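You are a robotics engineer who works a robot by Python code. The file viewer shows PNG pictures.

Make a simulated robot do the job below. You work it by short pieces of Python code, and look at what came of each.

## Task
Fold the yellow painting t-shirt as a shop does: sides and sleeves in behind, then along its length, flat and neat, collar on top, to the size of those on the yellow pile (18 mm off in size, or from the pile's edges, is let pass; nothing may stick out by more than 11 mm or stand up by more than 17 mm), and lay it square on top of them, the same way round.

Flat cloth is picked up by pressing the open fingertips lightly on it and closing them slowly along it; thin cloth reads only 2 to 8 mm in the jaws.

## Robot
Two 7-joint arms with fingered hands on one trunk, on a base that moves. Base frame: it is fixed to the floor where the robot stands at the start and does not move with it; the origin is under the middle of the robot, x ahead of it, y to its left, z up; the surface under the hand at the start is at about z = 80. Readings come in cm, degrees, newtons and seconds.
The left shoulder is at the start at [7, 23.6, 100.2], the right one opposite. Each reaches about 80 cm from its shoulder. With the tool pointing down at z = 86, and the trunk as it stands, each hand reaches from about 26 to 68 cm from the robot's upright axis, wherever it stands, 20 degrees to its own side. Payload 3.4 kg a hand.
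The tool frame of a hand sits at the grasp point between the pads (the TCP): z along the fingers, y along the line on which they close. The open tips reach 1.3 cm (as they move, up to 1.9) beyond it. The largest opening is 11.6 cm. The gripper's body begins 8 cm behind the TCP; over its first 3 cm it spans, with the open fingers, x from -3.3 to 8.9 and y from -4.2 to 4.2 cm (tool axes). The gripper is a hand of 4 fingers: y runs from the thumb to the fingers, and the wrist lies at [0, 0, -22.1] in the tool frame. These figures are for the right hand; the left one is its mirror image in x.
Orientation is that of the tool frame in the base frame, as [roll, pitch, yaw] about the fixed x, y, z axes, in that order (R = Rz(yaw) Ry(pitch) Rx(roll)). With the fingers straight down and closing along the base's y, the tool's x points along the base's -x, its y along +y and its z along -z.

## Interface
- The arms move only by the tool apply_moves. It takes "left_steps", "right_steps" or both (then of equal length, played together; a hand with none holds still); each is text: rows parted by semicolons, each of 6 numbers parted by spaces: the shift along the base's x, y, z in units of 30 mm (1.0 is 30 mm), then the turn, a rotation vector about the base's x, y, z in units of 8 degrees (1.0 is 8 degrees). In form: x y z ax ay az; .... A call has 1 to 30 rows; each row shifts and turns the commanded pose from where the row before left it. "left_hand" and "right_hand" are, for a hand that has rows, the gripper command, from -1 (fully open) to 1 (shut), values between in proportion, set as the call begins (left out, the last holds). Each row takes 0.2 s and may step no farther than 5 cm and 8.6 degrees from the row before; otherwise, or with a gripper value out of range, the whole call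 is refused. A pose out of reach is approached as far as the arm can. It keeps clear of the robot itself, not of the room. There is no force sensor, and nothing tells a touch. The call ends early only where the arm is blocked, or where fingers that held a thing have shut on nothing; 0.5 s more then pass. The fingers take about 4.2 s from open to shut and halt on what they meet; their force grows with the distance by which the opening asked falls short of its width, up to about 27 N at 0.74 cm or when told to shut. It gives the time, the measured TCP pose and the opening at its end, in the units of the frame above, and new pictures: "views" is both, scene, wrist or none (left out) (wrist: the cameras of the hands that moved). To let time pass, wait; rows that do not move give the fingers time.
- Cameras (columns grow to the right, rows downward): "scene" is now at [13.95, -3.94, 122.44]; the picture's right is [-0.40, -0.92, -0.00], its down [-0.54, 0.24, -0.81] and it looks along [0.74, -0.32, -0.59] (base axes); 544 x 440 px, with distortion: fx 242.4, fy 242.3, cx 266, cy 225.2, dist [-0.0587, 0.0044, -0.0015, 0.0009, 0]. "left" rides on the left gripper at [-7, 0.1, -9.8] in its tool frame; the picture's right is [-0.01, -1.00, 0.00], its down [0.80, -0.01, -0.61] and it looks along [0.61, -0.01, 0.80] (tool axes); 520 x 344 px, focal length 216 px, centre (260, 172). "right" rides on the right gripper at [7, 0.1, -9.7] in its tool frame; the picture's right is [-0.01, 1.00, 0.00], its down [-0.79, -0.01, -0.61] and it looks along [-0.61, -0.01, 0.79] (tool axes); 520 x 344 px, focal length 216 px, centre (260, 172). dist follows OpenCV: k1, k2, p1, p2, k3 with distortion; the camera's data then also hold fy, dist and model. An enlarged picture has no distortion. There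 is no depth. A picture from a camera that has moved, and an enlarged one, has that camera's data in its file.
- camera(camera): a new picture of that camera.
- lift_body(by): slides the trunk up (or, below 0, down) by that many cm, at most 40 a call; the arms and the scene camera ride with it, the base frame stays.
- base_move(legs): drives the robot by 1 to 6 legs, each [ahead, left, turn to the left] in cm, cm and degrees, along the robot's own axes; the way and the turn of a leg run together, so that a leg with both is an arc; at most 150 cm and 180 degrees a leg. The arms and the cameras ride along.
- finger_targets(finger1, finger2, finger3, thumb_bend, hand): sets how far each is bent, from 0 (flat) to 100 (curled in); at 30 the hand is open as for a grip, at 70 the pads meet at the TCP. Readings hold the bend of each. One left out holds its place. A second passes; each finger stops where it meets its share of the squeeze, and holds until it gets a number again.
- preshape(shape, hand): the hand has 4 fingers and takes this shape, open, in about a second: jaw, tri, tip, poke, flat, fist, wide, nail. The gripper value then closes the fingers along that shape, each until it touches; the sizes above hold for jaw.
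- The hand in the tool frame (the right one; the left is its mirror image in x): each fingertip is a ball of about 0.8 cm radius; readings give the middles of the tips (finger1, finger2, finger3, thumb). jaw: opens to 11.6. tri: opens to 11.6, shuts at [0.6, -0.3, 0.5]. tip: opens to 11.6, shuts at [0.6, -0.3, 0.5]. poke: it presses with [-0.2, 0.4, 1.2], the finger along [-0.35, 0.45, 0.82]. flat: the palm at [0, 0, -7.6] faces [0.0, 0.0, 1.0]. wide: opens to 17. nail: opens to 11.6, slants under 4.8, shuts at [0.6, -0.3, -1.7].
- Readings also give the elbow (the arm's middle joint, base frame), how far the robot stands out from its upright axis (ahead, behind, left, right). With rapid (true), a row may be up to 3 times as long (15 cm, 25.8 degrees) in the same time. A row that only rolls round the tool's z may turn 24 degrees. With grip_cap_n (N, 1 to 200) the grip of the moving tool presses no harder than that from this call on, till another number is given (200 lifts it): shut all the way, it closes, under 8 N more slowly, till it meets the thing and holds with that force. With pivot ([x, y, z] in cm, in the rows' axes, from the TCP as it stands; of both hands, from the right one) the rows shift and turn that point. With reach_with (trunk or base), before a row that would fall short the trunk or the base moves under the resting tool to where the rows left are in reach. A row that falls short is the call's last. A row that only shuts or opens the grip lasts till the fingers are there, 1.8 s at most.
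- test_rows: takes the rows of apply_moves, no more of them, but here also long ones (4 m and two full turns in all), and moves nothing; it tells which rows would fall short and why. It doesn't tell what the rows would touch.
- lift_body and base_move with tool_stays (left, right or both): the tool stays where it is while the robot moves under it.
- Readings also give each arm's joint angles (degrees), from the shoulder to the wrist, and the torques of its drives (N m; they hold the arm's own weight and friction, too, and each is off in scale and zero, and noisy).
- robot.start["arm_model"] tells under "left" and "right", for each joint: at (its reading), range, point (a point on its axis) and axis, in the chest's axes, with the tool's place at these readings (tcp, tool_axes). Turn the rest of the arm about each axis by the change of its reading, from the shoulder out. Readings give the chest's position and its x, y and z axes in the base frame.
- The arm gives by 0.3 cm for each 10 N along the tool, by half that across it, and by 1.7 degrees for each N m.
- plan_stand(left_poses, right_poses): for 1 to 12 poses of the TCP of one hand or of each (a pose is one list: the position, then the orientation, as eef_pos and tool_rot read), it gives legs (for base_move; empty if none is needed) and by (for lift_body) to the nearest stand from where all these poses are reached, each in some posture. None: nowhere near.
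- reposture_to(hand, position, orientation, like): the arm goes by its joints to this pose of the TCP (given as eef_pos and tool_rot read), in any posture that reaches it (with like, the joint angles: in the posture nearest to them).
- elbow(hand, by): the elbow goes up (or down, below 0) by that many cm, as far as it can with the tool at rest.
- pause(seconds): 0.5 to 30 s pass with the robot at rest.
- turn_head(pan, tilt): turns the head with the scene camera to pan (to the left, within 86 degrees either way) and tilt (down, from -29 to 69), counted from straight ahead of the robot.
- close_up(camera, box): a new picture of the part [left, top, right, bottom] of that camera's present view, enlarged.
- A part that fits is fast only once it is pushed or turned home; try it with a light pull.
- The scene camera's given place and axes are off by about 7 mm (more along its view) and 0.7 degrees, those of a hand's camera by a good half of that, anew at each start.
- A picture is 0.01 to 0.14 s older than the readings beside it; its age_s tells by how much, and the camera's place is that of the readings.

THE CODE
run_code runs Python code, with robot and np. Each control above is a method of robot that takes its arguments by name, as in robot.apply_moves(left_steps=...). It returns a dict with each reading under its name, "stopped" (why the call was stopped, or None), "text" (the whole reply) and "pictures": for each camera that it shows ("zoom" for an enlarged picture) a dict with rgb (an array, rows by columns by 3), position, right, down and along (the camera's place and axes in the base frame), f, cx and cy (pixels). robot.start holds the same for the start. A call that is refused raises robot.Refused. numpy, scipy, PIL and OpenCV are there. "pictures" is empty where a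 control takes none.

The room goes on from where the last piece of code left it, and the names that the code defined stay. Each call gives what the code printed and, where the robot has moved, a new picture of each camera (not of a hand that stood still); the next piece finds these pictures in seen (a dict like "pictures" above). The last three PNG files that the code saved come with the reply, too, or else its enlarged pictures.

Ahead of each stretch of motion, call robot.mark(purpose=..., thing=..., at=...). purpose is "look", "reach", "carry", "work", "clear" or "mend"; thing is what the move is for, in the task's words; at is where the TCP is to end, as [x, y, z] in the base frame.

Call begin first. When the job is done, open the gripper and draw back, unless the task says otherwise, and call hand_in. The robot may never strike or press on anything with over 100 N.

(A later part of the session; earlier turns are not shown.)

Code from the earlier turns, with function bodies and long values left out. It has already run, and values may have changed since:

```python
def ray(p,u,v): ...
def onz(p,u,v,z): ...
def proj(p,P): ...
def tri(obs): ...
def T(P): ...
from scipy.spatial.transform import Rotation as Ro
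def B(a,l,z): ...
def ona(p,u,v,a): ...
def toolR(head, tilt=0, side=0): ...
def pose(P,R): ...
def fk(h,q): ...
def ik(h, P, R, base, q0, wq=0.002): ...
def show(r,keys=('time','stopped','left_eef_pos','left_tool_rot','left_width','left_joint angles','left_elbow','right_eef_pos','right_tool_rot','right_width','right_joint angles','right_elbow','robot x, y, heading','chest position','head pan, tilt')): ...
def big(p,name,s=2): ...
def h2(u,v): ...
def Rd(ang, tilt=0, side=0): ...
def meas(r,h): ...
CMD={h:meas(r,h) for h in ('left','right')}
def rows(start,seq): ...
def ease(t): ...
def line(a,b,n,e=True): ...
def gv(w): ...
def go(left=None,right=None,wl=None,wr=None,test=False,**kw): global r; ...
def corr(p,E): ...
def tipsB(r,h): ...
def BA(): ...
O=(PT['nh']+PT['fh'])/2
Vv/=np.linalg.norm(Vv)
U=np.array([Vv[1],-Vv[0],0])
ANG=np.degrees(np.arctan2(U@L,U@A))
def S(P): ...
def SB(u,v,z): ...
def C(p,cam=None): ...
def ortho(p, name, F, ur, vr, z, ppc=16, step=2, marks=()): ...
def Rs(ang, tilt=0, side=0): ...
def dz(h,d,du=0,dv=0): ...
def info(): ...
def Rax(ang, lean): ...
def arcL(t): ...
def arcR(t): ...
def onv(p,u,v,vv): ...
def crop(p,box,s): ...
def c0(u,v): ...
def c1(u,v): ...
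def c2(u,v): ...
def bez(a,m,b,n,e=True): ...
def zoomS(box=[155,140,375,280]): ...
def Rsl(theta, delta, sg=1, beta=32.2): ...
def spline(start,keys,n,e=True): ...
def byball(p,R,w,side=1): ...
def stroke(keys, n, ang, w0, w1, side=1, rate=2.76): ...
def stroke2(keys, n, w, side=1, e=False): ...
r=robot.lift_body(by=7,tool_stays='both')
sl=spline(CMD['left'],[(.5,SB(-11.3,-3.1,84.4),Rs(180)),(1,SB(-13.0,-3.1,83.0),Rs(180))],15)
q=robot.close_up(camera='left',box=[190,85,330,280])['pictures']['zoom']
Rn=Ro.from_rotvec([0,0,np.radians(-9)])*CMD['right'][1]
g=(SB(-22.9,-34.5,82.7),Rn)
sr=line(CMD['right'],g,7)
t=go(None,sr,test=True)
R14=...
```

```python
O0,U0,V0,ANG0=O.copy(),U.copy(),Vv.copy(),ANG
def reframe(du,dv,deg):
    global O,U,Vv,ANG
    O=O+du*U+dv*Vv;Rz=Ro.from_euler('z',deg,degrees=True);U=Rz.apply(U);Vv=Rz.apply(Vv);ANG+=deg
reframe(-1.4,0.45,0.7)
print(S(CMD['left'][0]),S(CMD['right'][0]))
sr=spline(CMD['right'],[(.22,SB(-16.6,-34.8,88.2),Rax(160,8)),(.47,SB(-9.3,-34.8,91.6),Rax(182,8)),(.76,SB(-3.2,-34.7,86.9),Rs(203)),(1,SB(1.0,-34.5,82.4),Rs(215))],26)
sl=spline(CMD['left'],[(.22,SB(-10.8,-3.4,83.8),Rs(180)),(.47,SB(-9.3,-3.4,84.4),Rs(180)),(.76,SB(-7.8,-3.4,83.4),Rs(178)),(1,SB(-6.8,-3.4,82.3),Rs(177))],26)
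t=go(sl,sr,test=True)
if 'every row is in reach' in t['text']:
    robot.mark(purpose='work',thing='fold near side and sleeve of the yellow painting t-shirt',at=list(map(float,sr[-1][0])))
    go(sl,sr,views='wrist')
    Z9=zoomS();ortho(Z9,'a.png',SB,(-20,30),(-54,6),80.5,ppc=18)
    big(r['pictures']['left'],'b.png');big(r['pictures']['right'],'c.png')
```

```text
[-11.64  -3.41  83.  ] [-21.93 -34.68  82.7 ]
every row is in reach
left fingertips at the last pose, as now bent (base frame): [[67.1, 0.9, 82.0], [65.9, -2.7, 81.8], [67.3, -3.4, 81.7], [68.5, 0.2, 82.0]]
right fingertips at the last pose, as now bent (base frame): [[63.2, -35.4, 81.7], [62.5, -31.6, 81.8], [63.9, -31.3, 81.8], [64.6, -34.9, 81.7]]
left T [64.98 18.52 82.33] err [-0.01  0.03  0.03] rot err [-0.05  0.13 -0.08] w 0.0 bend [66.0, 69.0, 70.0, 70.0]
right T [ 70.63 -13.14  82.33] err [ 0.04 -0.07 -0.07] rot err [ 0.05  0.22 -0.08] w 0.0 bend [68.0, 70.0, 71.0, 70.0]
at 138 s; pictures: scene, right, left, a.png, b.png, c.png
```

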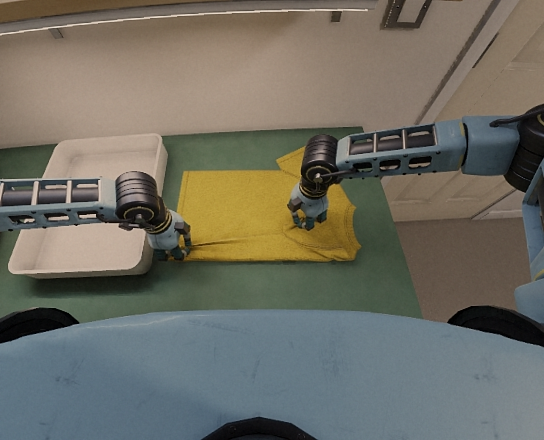

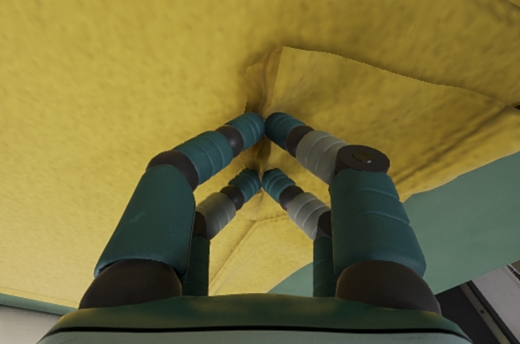

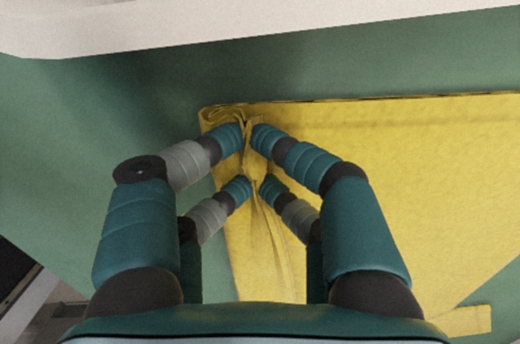

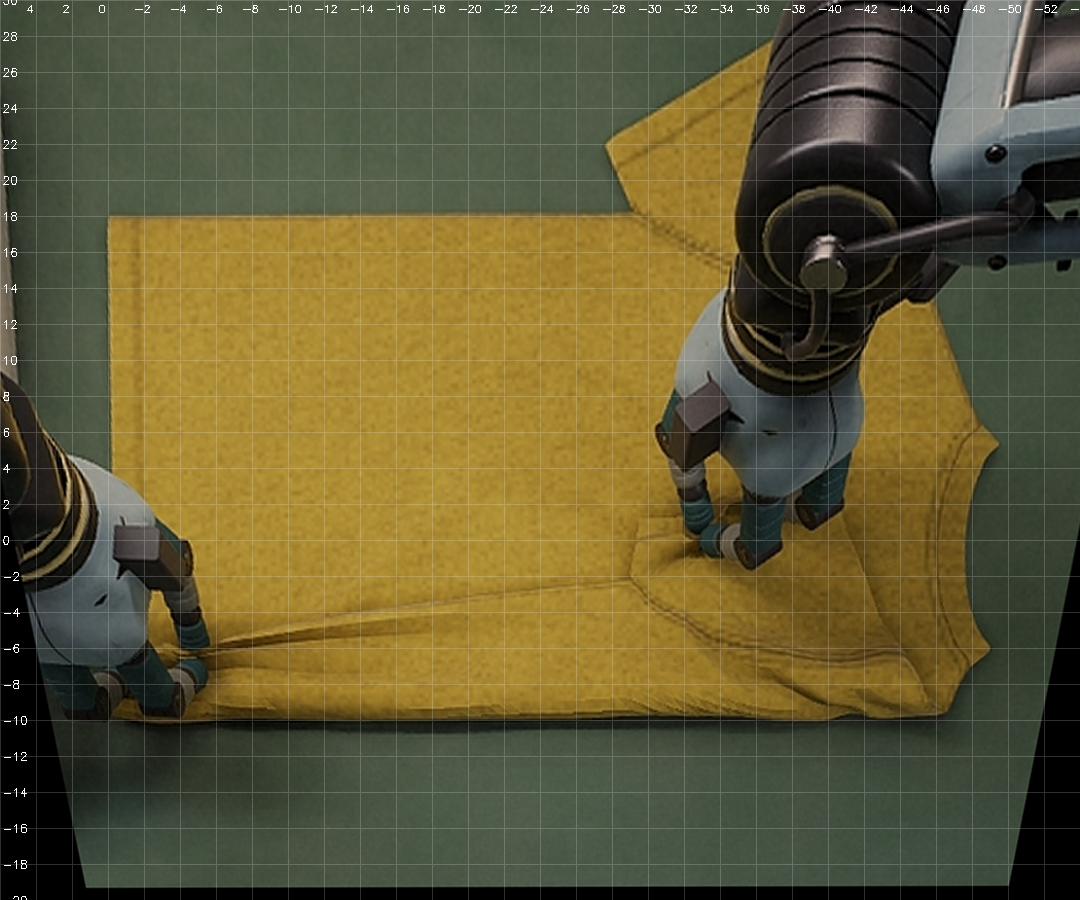

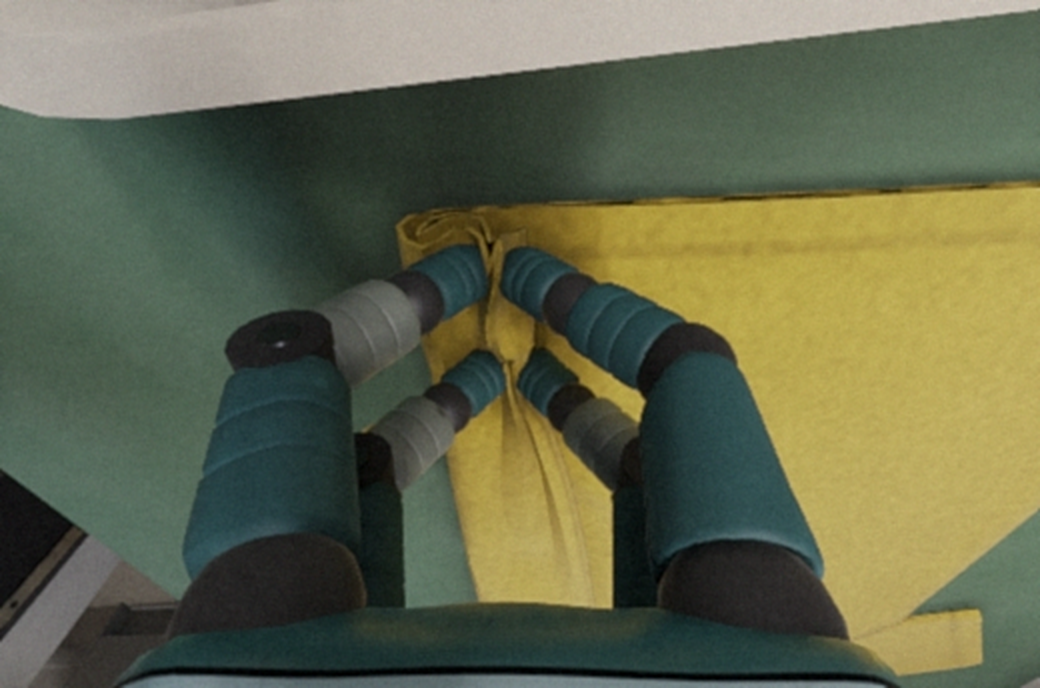

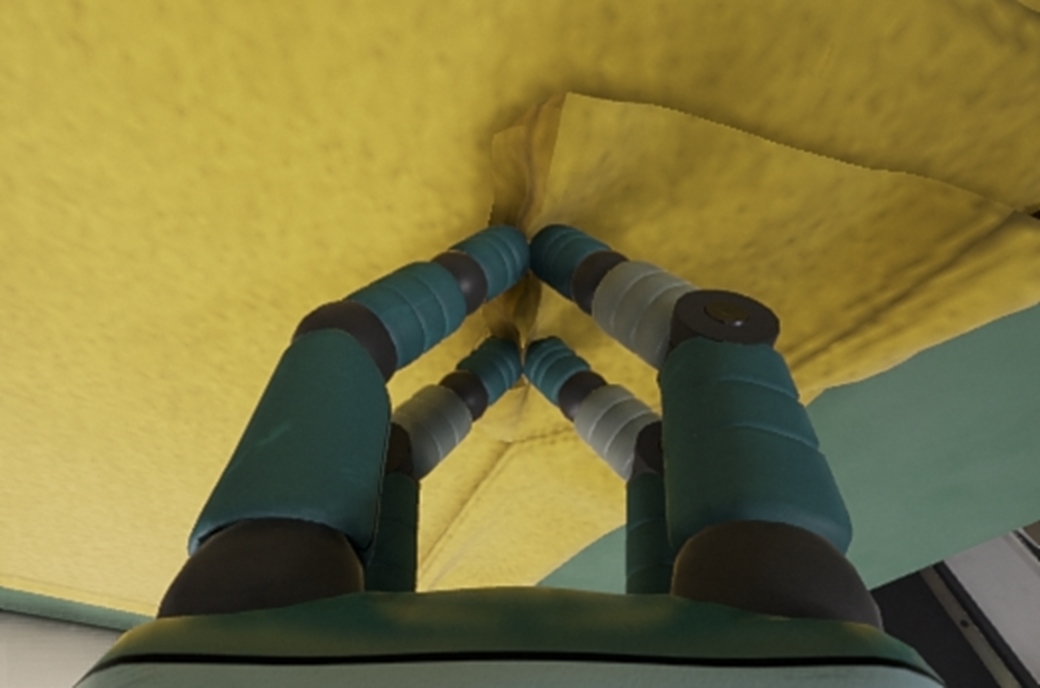

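```python
gl=(SB(-6.0,-3.3,82.2),Rs(178));gr=(SB(2.4,-34.9,82.3),Rs(222))
robot.mark(purpose='work',thing='smooth the near side of the yellow painting t-shirt',at=list(map(float,gr[0])))
go(line(CMD['left'],gl,5),line(CMD['right'],gr,5),views='wrist')
Z9=zoomS();ortho(Z9,'a.png',SB,(-20,30),(-54,6),80.5,ppc=18)
q2=C(robot.close_up(camera='scene',box=[275,200,370,277])['pictures']['zoom'],'scene');big(q2,'b.png');big(r['pictures']['right'],'c.png')
```

```text
left T [65.72 18.59 82.2 ] err [-0.07  0.05  0.  ] rot err [-0.01  0.22 -0.18] w 0.0 bend [66.0, 69.0, 70.0, 70.0]
right T [ 72.03 -13.59  82.2 ] err [ 0.08 -0.02 -0.1 ] rot err [-0.16  0.15  0.02] w 0.0 bend [68.0, 71.0, 70.0, 70.0]
at 140 s; pictures: scene, right, left, a.png, b.png, c.png
```

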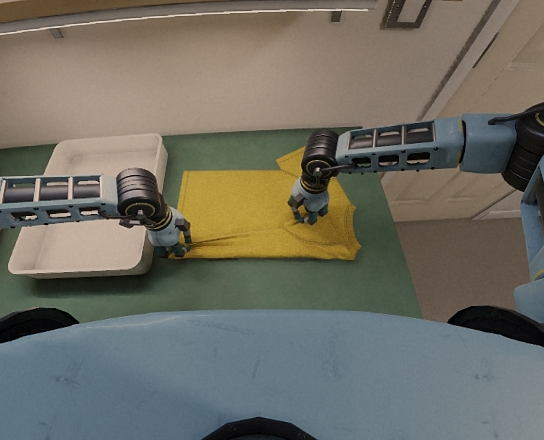

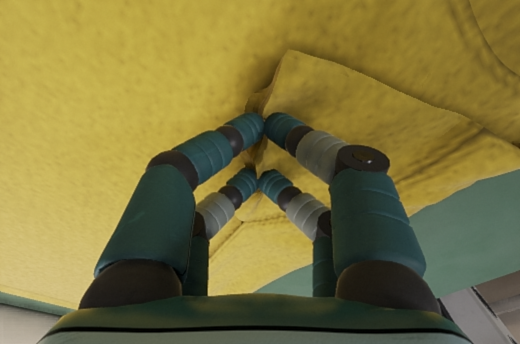

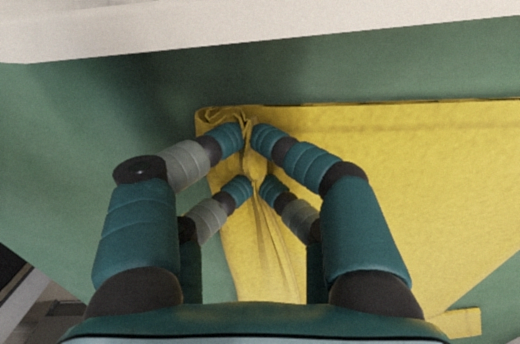

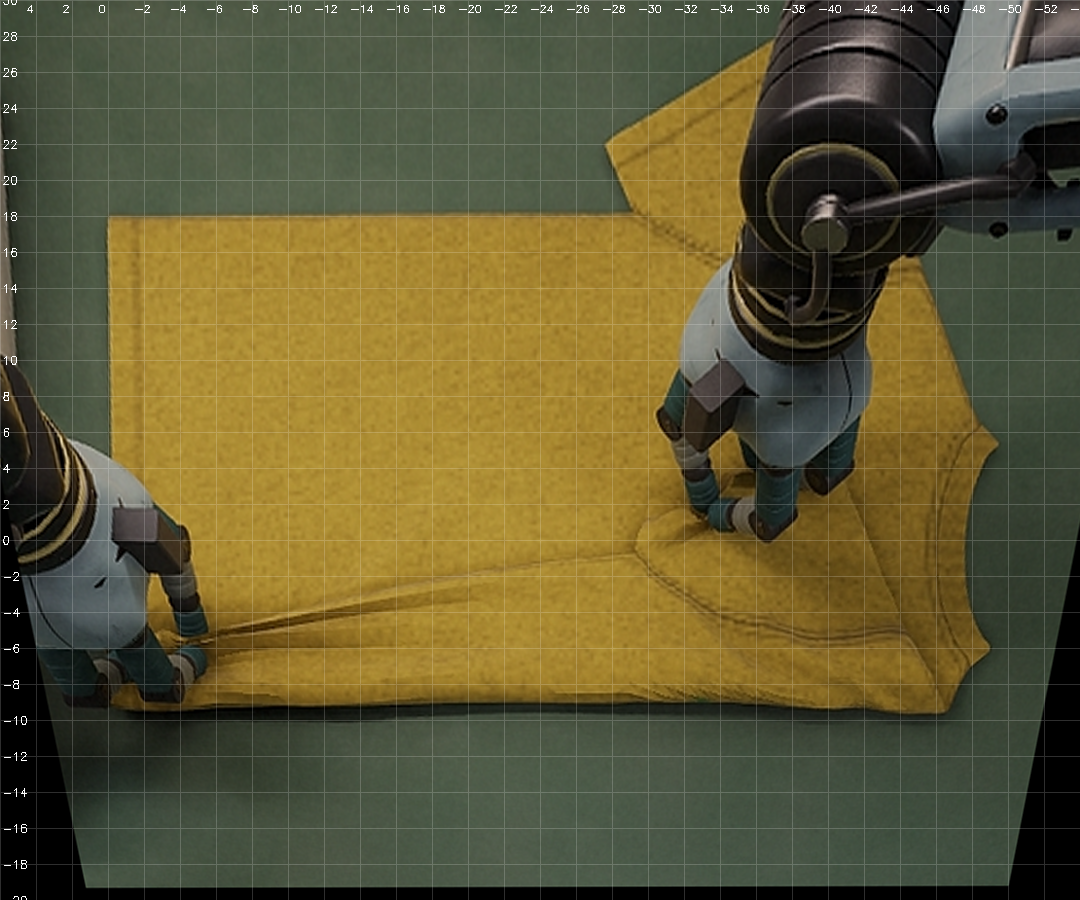

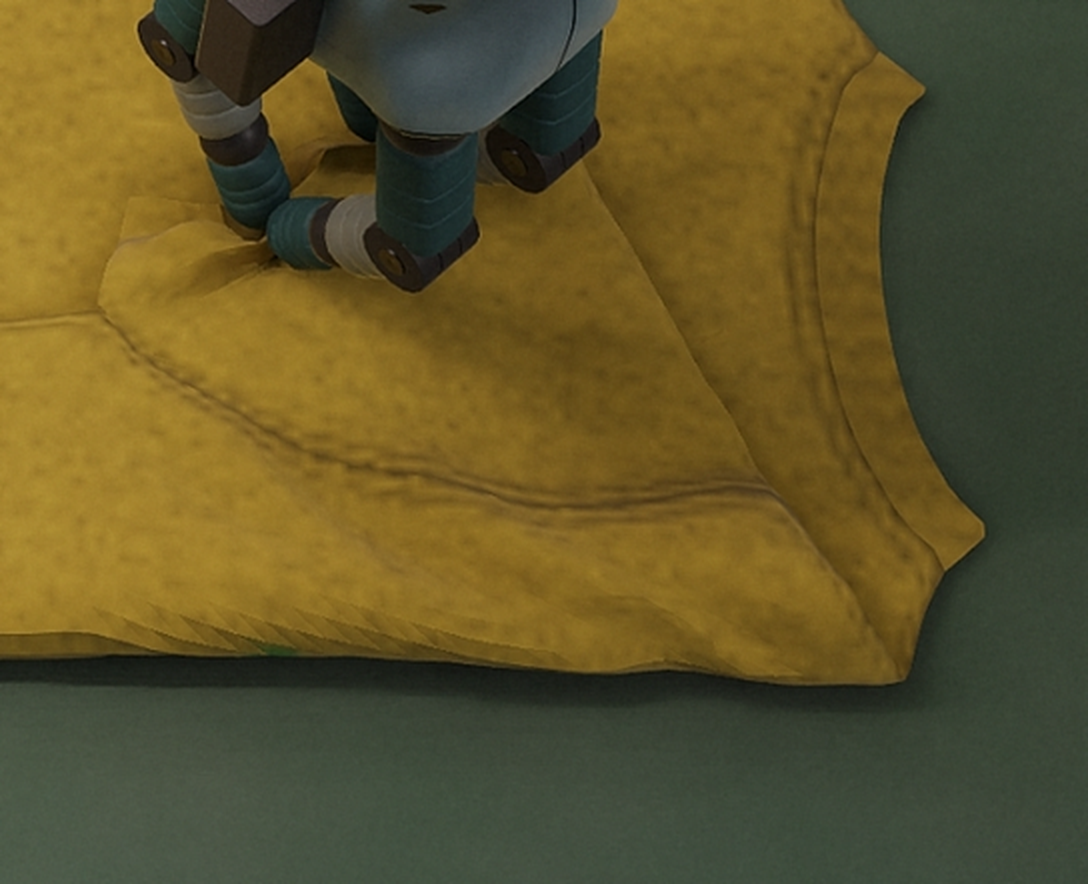

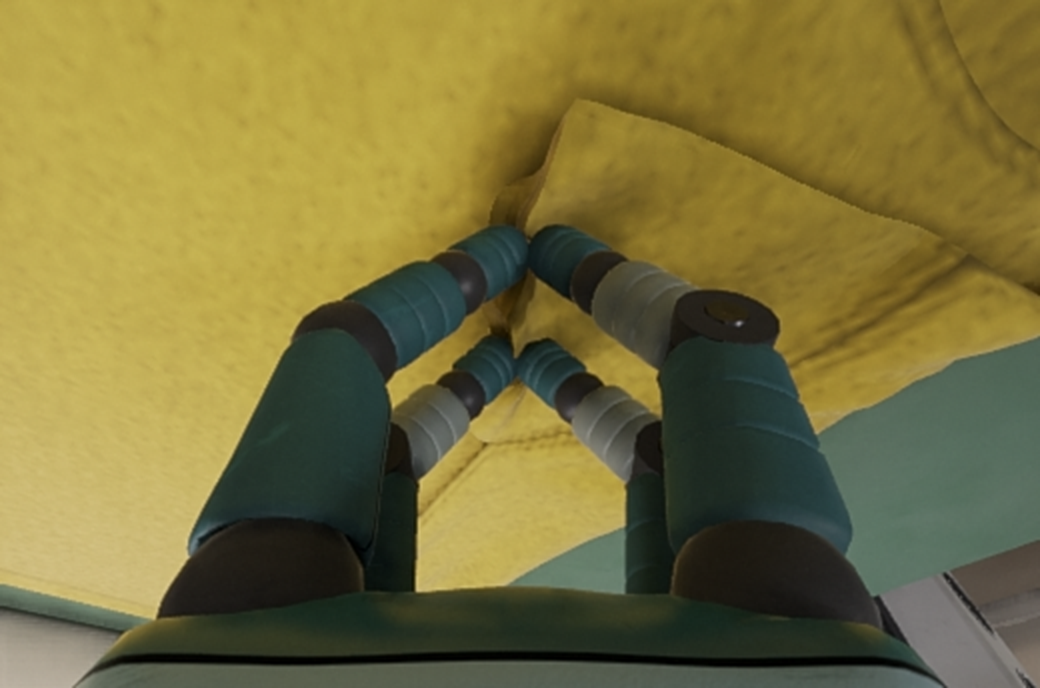

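```python
robot.mark(purpose='clear',thing='near side and sleeve of the yellow painting t-shirt',at=list(map(float,SB(3.2,-34.2,81.9))))
al=(SB(-6.1,-3.3,81.85),Rs(178));ar=(SB(2.2,-34.9,81.92),Rs(216))
go(line(CMD['left'],al,2),line(CMD['right'],ar,2))
bl=dz('left',0,1.45);br=dz('right',0,1.25*.81,1.25*.59)
go([al]+line(al,bl,6,False)+[bl],[ar]+line(ar,br,6,False)+[br],wl=3.3,wr=3.1,views='wrist');info()
big(r['pictures']['left'],'b.png');big(r['pictures']['right'],'c.png')
Z9=zoomS();ortho(Z9,'a.png',SB,(-20,30),(-54,6),80.5,ppc=18);
```

```text
left T [65.68 18.56 81.92] err [-0.    0.02  0.07] rot err [-0.01  0.22 -0.18] w 0.0 bend [66.0, 69.0, 70.0, 70.0]
right T [ 71.89 -13.57  81.96] err [ 0.13 -0.01  0.04] rot err [0.1  0.03 0.22] w 0.0 bend [68.0, 71.0, 70.0, 70.0]
left T [67.16 18.45 81.92] err [0.03 0.01 0.07] rot err [-0.01  0.22 -0.18] w 3.34 bend [59.0, 59.0, 58.0, 58.0]
right T [ 72.89 -12.97  81.84] err [ 0.07 -0.08 -0.08] rot err [0.17 0.15 0.12] w 3.29 bend [59.0, 59.0, 59.0, 59.0]
   left [7.54, 2.09, 4.08, 2.75, -0.09, 0.1, -0.04] [[-1.85, 2.43, 0.53], [1.92, 2.54, 0.5], [1.88, -2.54, 0.35], [-1.76, -2.49, 0.49]]
   right [12.66, -0.85, 6.13, 0.56, -0.03, 0.04, 0.01] [[1.94, 2.42, 0.4], [-1.93, 2.38, 0.4], [-1.85, -2.44, 0.42], [1.81, -2.41, 0.39]]
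at 143 s; pictures: scene, right, left, b.png, c.png, a.png
```

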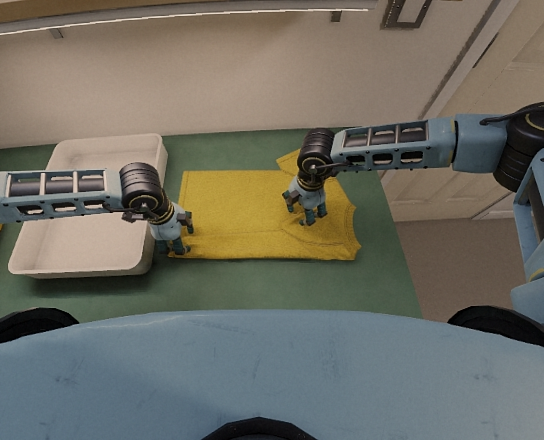

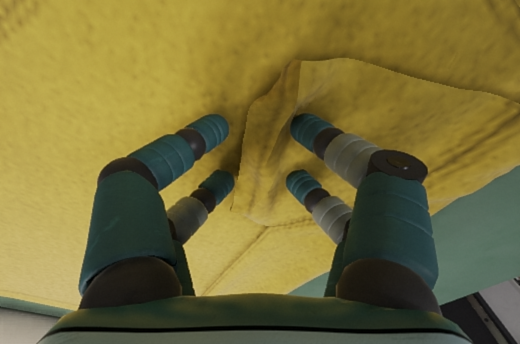

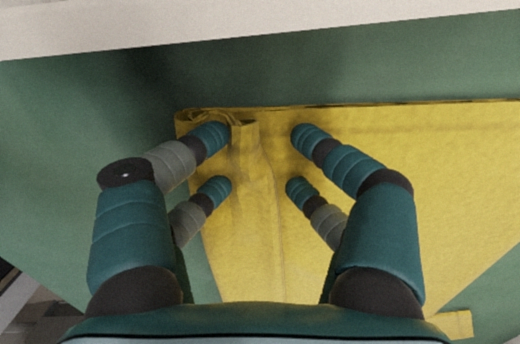

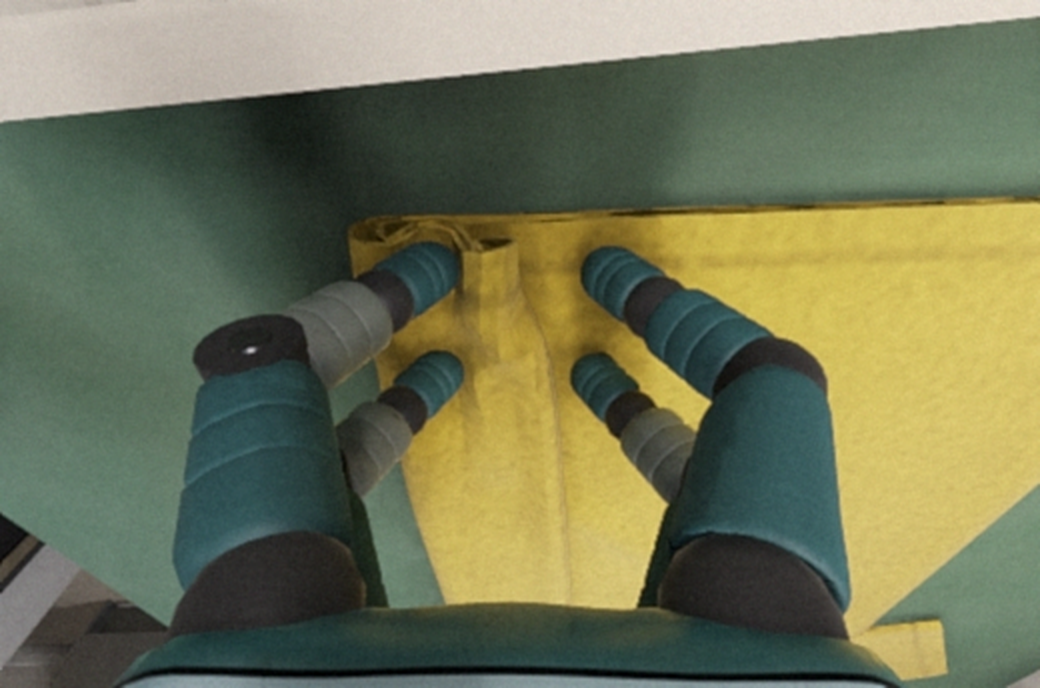

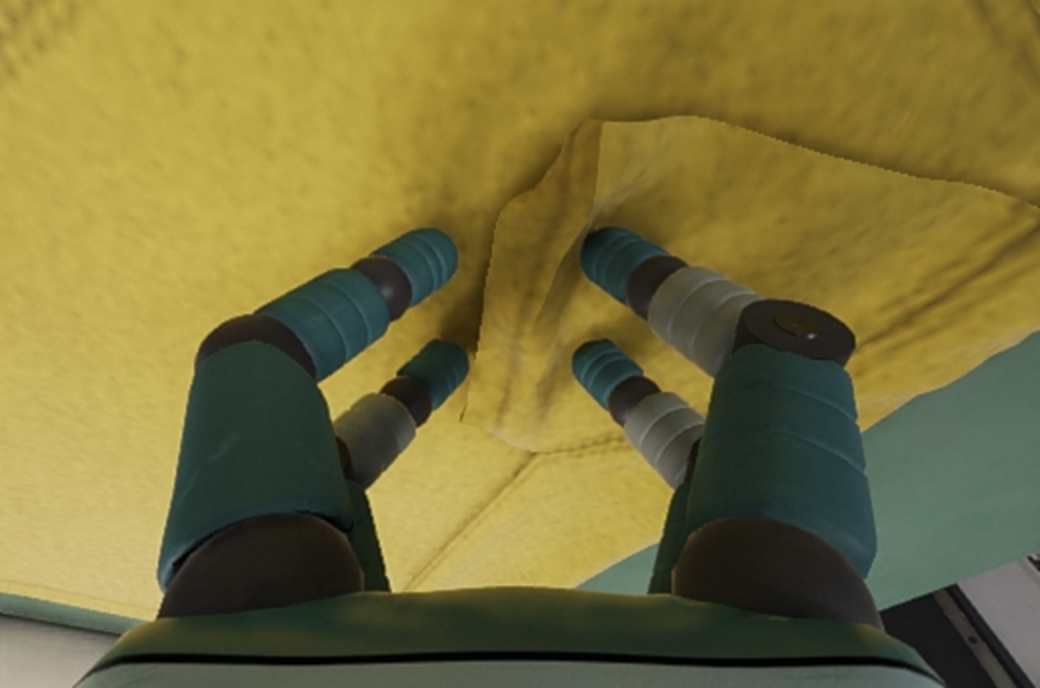

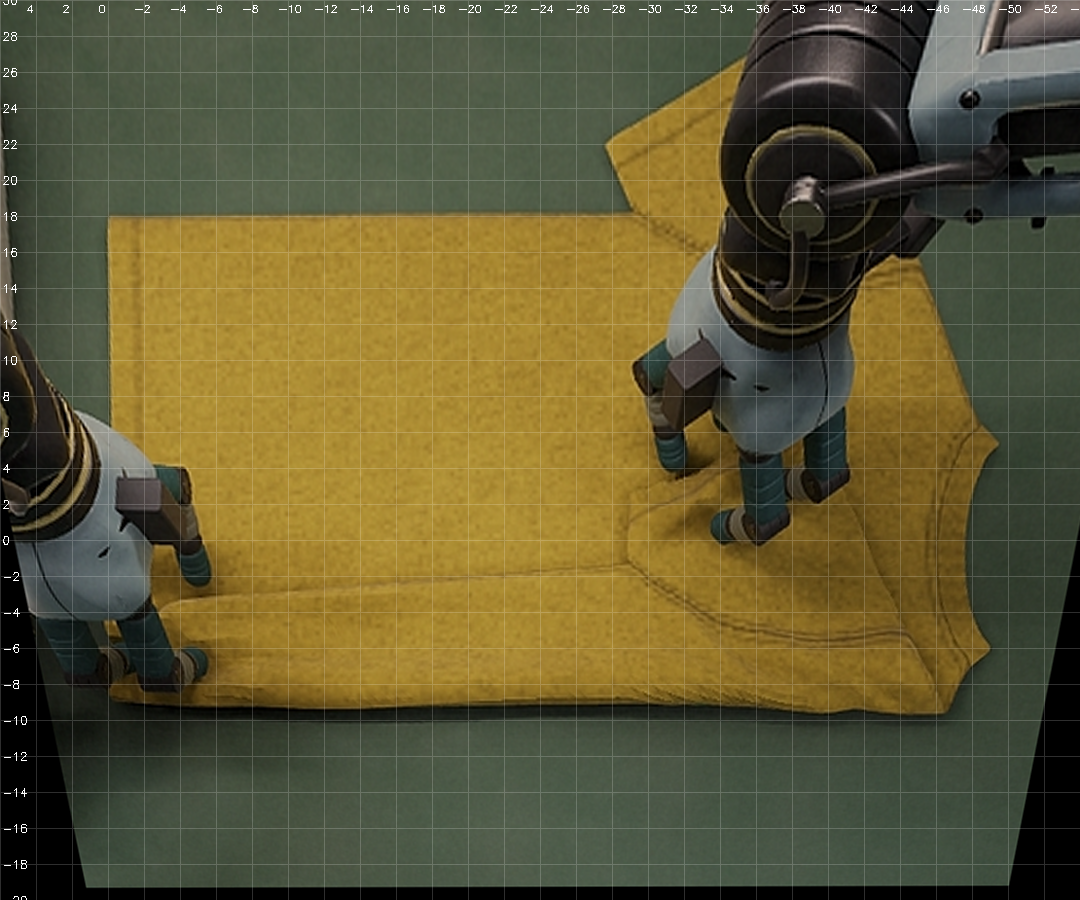

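```python
robot.mark(purpose='clear',thing='near side and sleeve of the yellow painting t-shirt',at=list(map(float,dz('right',2.6)[0])))
go(line(CMD['left'],dz('left',2.6),4),line(CMD['right'],dz('right',2.6),4),views='wrist')
qL=C(robot.close_up(camera='left',box=[165,75,315,175])['pictures']['zoom'],'left');big(qL,'a.png')
qR=C(robot.close_up(camera='right',box=[210,35,370,141])['pictures']['zoom'],'right');big(qR,'b.png')
q2=C(robot.close_up(camera='scene',box=[275,190,370,267])['pictures']['zoom'],'scene');big(q2,'c.png')
```

```text
left T [67.14 18.5  84.46] err [0.   0.06 0.01] rot err [-0.01  0.22 -0.18] w 3.38 bend [59.0, 59.0, 58.0, 58.0]
right T [ 72.97 -12.93  84.44] err [ 0.15 -0.03 -0.08] rot err [0.19 0.05 0.22] w 3.29 bend [59.0, 59.0, 59.0, 59.0]
at 145 s; pictures: scene, right, left, a.png, b.png, c.png
```

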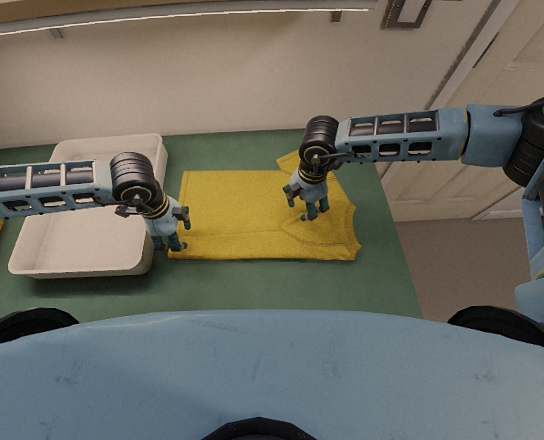

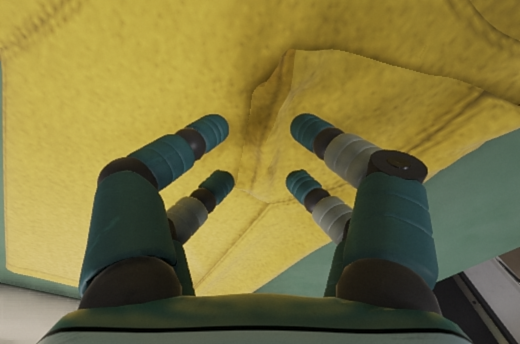

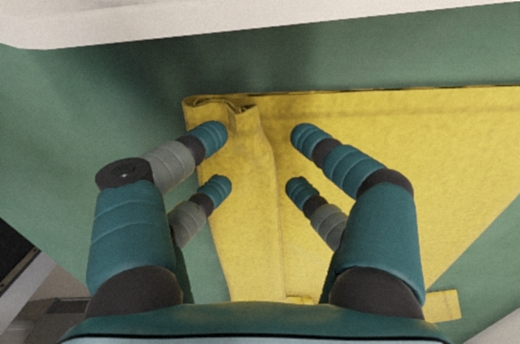

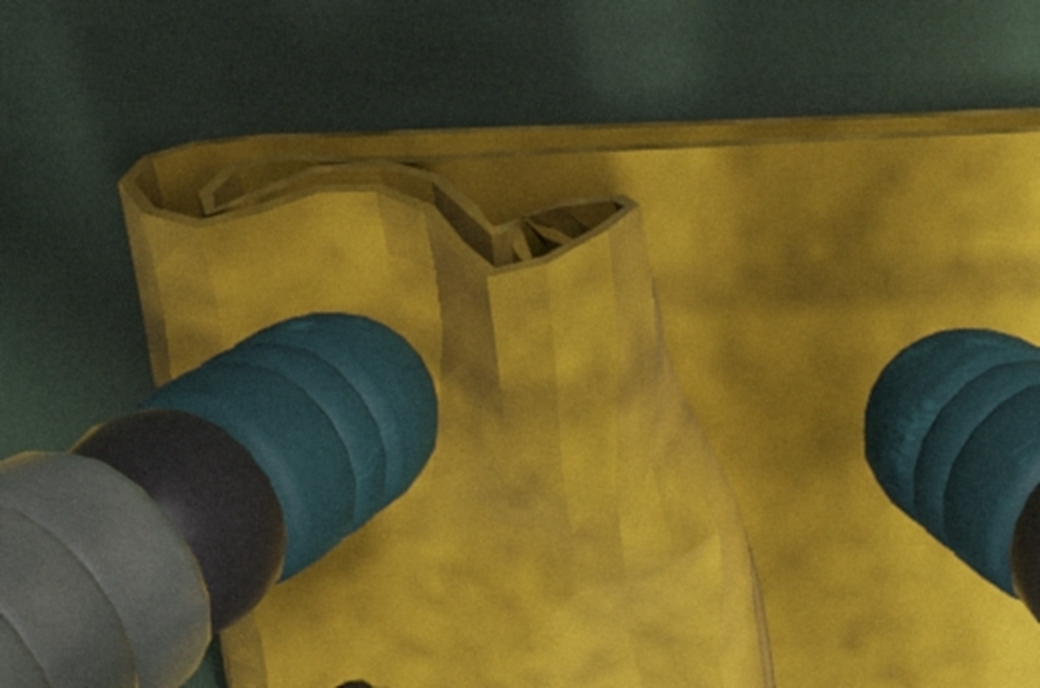

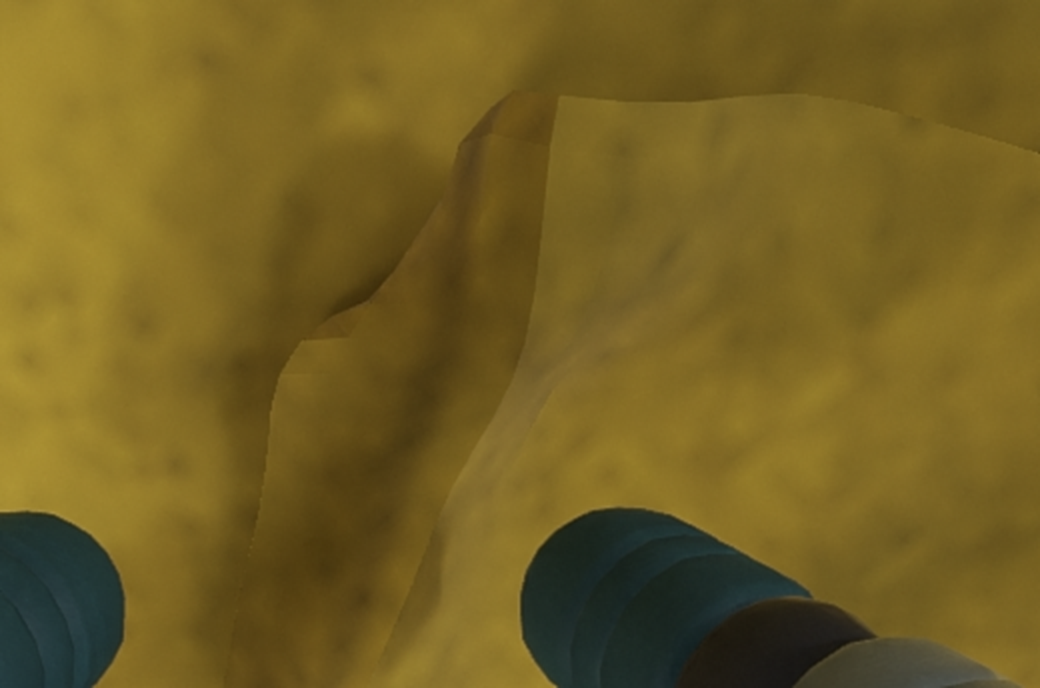

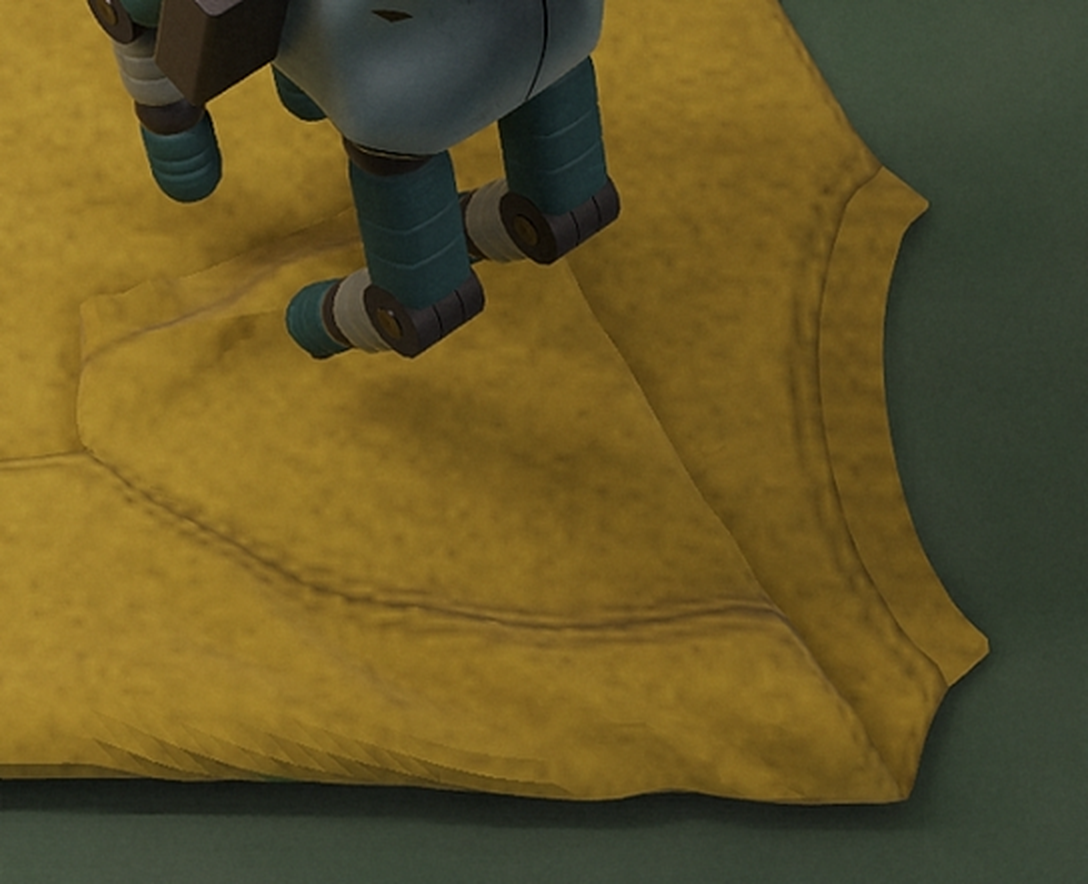

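```python
dn=np.array([.846,-.533])  # far sleeve, outward
cm=np.array([25.2,-32.7])+0.8*np.array([.533,-.846])
dn=np.array([.846,.533])
cf=np.array([25.2,-32.7])+0.8*np.array([.533,-.846])-3.6*dn
print(cf)
hl=(SB(14.75,-3.2,83.0),Rs(180));hr=(SB(*cf,83.0),Rs(212.2))
sl=spline(CMD['left'],[(.5,SB(5,-3.2,85),Rs(179)),(1,*hl)],12);sr=spline(CMD['right'],[(.5,SB(13,-34.7,85),Rs(214)),(1,*hr)],12)
go(sl+[(SB(14.75,-3.2,81.3),Rs(180))]+line((SB(14.75,-3.2,81.3),Rs(180)),(SB(7.6,-3.2,83.2),Rax(180,-45)),8,False),sr+[(SB(*cf,81.3),Rs(212.2))]+[(SB(16,-36,87.6),Rax(197,-5)),(SB(10,-36,90.3),Rax(179,-11))]+line((SB(10,-36,90.3),Rax(179,-11)),(SB(1.4,-35.9,83.6),Rax(143,-52)),6,False),test=True);
```

```text
[ 22.58 -35.3 ]
left hand would fall short: row 21 (row 21: joint 5 at its end (1 is at the shoulder); short by 0.8 cm and 5.0 degrees; another posture of the arm reaches the last pose; with reach_with the robot looks for a place from which the rows are in reach)
right hand would fall short: row 12, 13 (row 12: the arm is stretched; short by 0.3 cm and 0.0 degrees; another posture of the arm reaches the last pose; with reach_with the robot looks for a place from which the rows are in reach)
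left fingertips at the last pose, as now bent (base frame): [[80.5, -4.1, 81.1], [79.1, -7.7, 81.1], [82.3, -8.9, 84.7], [83.7, -5.5, 84.7]]
right fingertips at the last pose, as now bent (base frame): [[61.3, -34.8, 81.4], [64.6, -32.8, 81.4], [66.1, -35.3, 85.2], [63.0, -37.2, 85.2]]
at 145 s; pictures: scene
```

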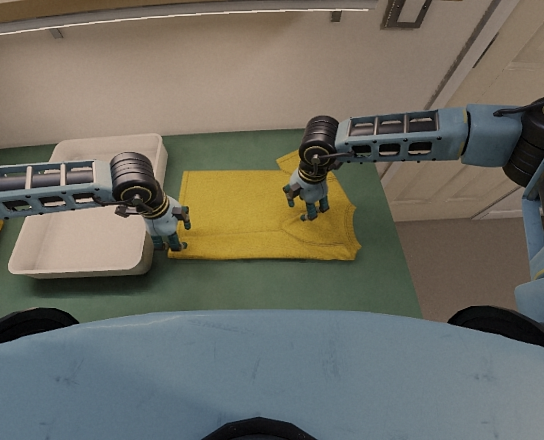

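```python
cp=r['chest position'];hd=r['robot x, y, heading'][2]
def trace(h,seq,zc,q0=None,base=None):
    q=np.array(r[h+'_joint angles'] if q0 is None else q0,float);b=base or [cp[0],cp[1],zc,hd]
    for P,R in seq:
        q,e,el=ik(h,P,R,b,q,wq=0.004);print('   ',h,np.round(S(P),1),np.round(q),round(e,2),np.round(el))
for zc in (113,108):
    print(zc)
    trace('left',[(SB(14.75,-3.2,81.3),Rs(180)),(SB(10,-3.2,84.8),Rax(180,-20)),(SB(7.6,-3.2,83.2),Rax(180,-45)),(SB(-2,-3.2,83.2),Rax(180,0))],zc)
    trace('right',[(SB(*cf,81.3),Rs(212.2)),(SB(10,-36,90.3),Rax(179,-11)),(SB(4,-36,86.3),Rax(160,-35)),(SB(1.4,-35.9,83.6),Rax(143,-52)),(SB(-9,-30,83.6),Rax(147,0))],zc)
```

```text
113
    left [14.8 -3.2 81.3] [  85.   37. -100.   78.  -91.   76.   41.] 0.01 [ 63.  36. 111.]
    left [10.  -3.2 84.8] [  87.   57. -100.  115. -115.   70.   63.] 0.01 [ 58.  43. 111.]
    left [ 7.6 -3.2 83.2] [  74.   66. -105.  133. -163.   65.   88.] 0.01 [ 54.  46. 109.]
    left [-2.  -3.2 83.2] [  79.   63.  -94.  125. -102.   82.   63.] 0.01 [ 56.  45. 110.]
    right [ 22.6 -35.3  81.3] [  83.    5. -101.   34.  -84.   78.   -3.] 0.03 [ 64. -25. 109.]
    right [ 10.  -36.   90.3] [ 94.  39. -97. 105. -98.  81.  69.] 0.01 [ 59. -40. 114.]
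    right [  4.  -36.   86.3] [  86.   36. -105.  128. -134.   95.  117.] 0.01 [ 60. -39. 111.]
    right [  1.4 -35.9  83.6] [  83.   16. -116.  120. -138.  114.  146.] 0.0 [ 63. -31. 109.]
    right [ -9.  -30.   83.6] [  75.   33.  -92.  129. -106.   89.  129.] 0.0 [ 59. -38. 107.]
108
    left [14.8 -3.2 81.3] [ 90.  39. -99.  81. -88.  82.  41.] 0.01 [ 63.  36. 108.]
    left [10.  -3.2 84.8] [  93.   58.  -97.  117. -109.   75.   61.] 0.0 [ 58.  43. 108.]
    left [ 7.6 -3.2 83.2] [  82.   69. -103.  138. -153.   68.   84.] 0.01 [ 53.  47. 106.]
    left [-2.  -3.2 83.2] [ 87.  64. -92. 127. -94.  87.  63.] 0.0 [ 55.  45. 107.]
    right [ 22.6 -35.3  81.3] [  89.    8. -100.   39.  -83.   83.   -0.] 0.02 [ 64. -27. 107.]
    right [ 10.  -36.   90.3] [101.  38. -96. 104. -91.  85.  68.] 0.01 [ 59. -40. 112.]
    right [  4.  -36.   86.3] [  96.   36. -103.  131. -124.   95.  116.] 0.01 [ 59. -39. 110.]
    right [  1.4 -35.9  83.6] [  93.   16. -114.  125. -128.  114.  147.] 0.0 [ 63. -31. 109.]
    right [ -9.  -30.   83.6] [ 84.  33. -89. 131. -96.  91. 131.] 0.0 [ 60. -38. 105.]
at 145 s; pictures: none, as the robot has not moved
```

```python
robot.mark(purpose='reach',thing='far side and sleeve of the yellow painting t-shirt',at=list(map(float,hr[0])))
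r=robot.lift_body(by=-10,tool_stays='both')
for h in CMD: CMD[h]=meas(r,h)
sl=spline(CMD['left'],[(.5,SB(5,-3.2,84.6),Rs(179)),(1,*hl)],12);sr=spline(CMD['right'],[(.5,SB(13,-34.7,84.6),Rs(214)),(1,*hr)],12)
t=go(sl,sr,test=True)
if 'every row is in reach' in t['text']:
    go(sl,sr,wl=3.8,wr=4.1,views='wrist');show(r)
    L15=C(r['pictures']['left'],'left');R15=C(r['pictures']['right'],'right')
    ortho(L15,'a.png',SB,(8,22),(-12,3),80.2,ppc=50,step=1);ortho(R15,'b.png',SB,(14,31),(-44,-24),80.25,ppc=45,step=1)
    Z9=zoomS([125,110,405,290]);ortho(Z9,'c.png',SB,(-20,30),(-54,6),80.5,ppc=18)
```

```text
every row is in reach
left fingertips at the last pose, as now bent (base frame): [[86.1, -6.4, 82.4], [84.7, -9.9, 82.4], [89.4, -11.7, 82.5], [90.7, -8.2, 82.5]]
right fingertips at the last pose, as now bent (base frame): [[81.5, -44.1, 82.6], [80.7, -40.3, 82.6], [85.4, -39.4, 82.6], [86.2, -43.1, 82.6]]
left T [86.42 17.14 82.96] err [-0.07 -0.04 -0.04] rot err [-0.11 -0.28  0.02] w 3.78 bend [57.0, 57.0, 57.0, 57.0]
right T [ 92.1  -15.36  82.88] err [ 0.04  0.02 -0.12] rot err [0.08 0.12 0.02] w 4.16 bend [56.0, 56.0, 56.0, 56.0]
time 149.8 
stopped None 
left_eef_pos [87.64, -9.03, 82.96] [86.42 17.14 82.96]
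left_tool_rot [-179.7, 0.0, -111.1] 
left_width 3.78 
left_joint angles [93.1, 39.8, -102.7, 82.8, -86.6, 79.4, 41.9] 
left_elbow [71.0, 16.4, 110.5] 
right_eef_pos [83.51, -41.76, 82.88] [ 92.1  -15.36  82.88]
right_tool_rot [179.9, 0.1, -78.9] 
right_width 4.16 
right_joint angles [89.4, 7.7, -101.9, 39.8, -81.1, 81.8, -0.1] 
right_elbow [53.1, -44.7, 109.1] 
robot x, y, heading [29.21, -9.69, -20.4] 
chest position [29.8, -9.7, 109.92] 
head pan, tilt [-0.1, 64.0]
at 150 s; pictures: scene, right, left, a.png, b.png, c.png
```

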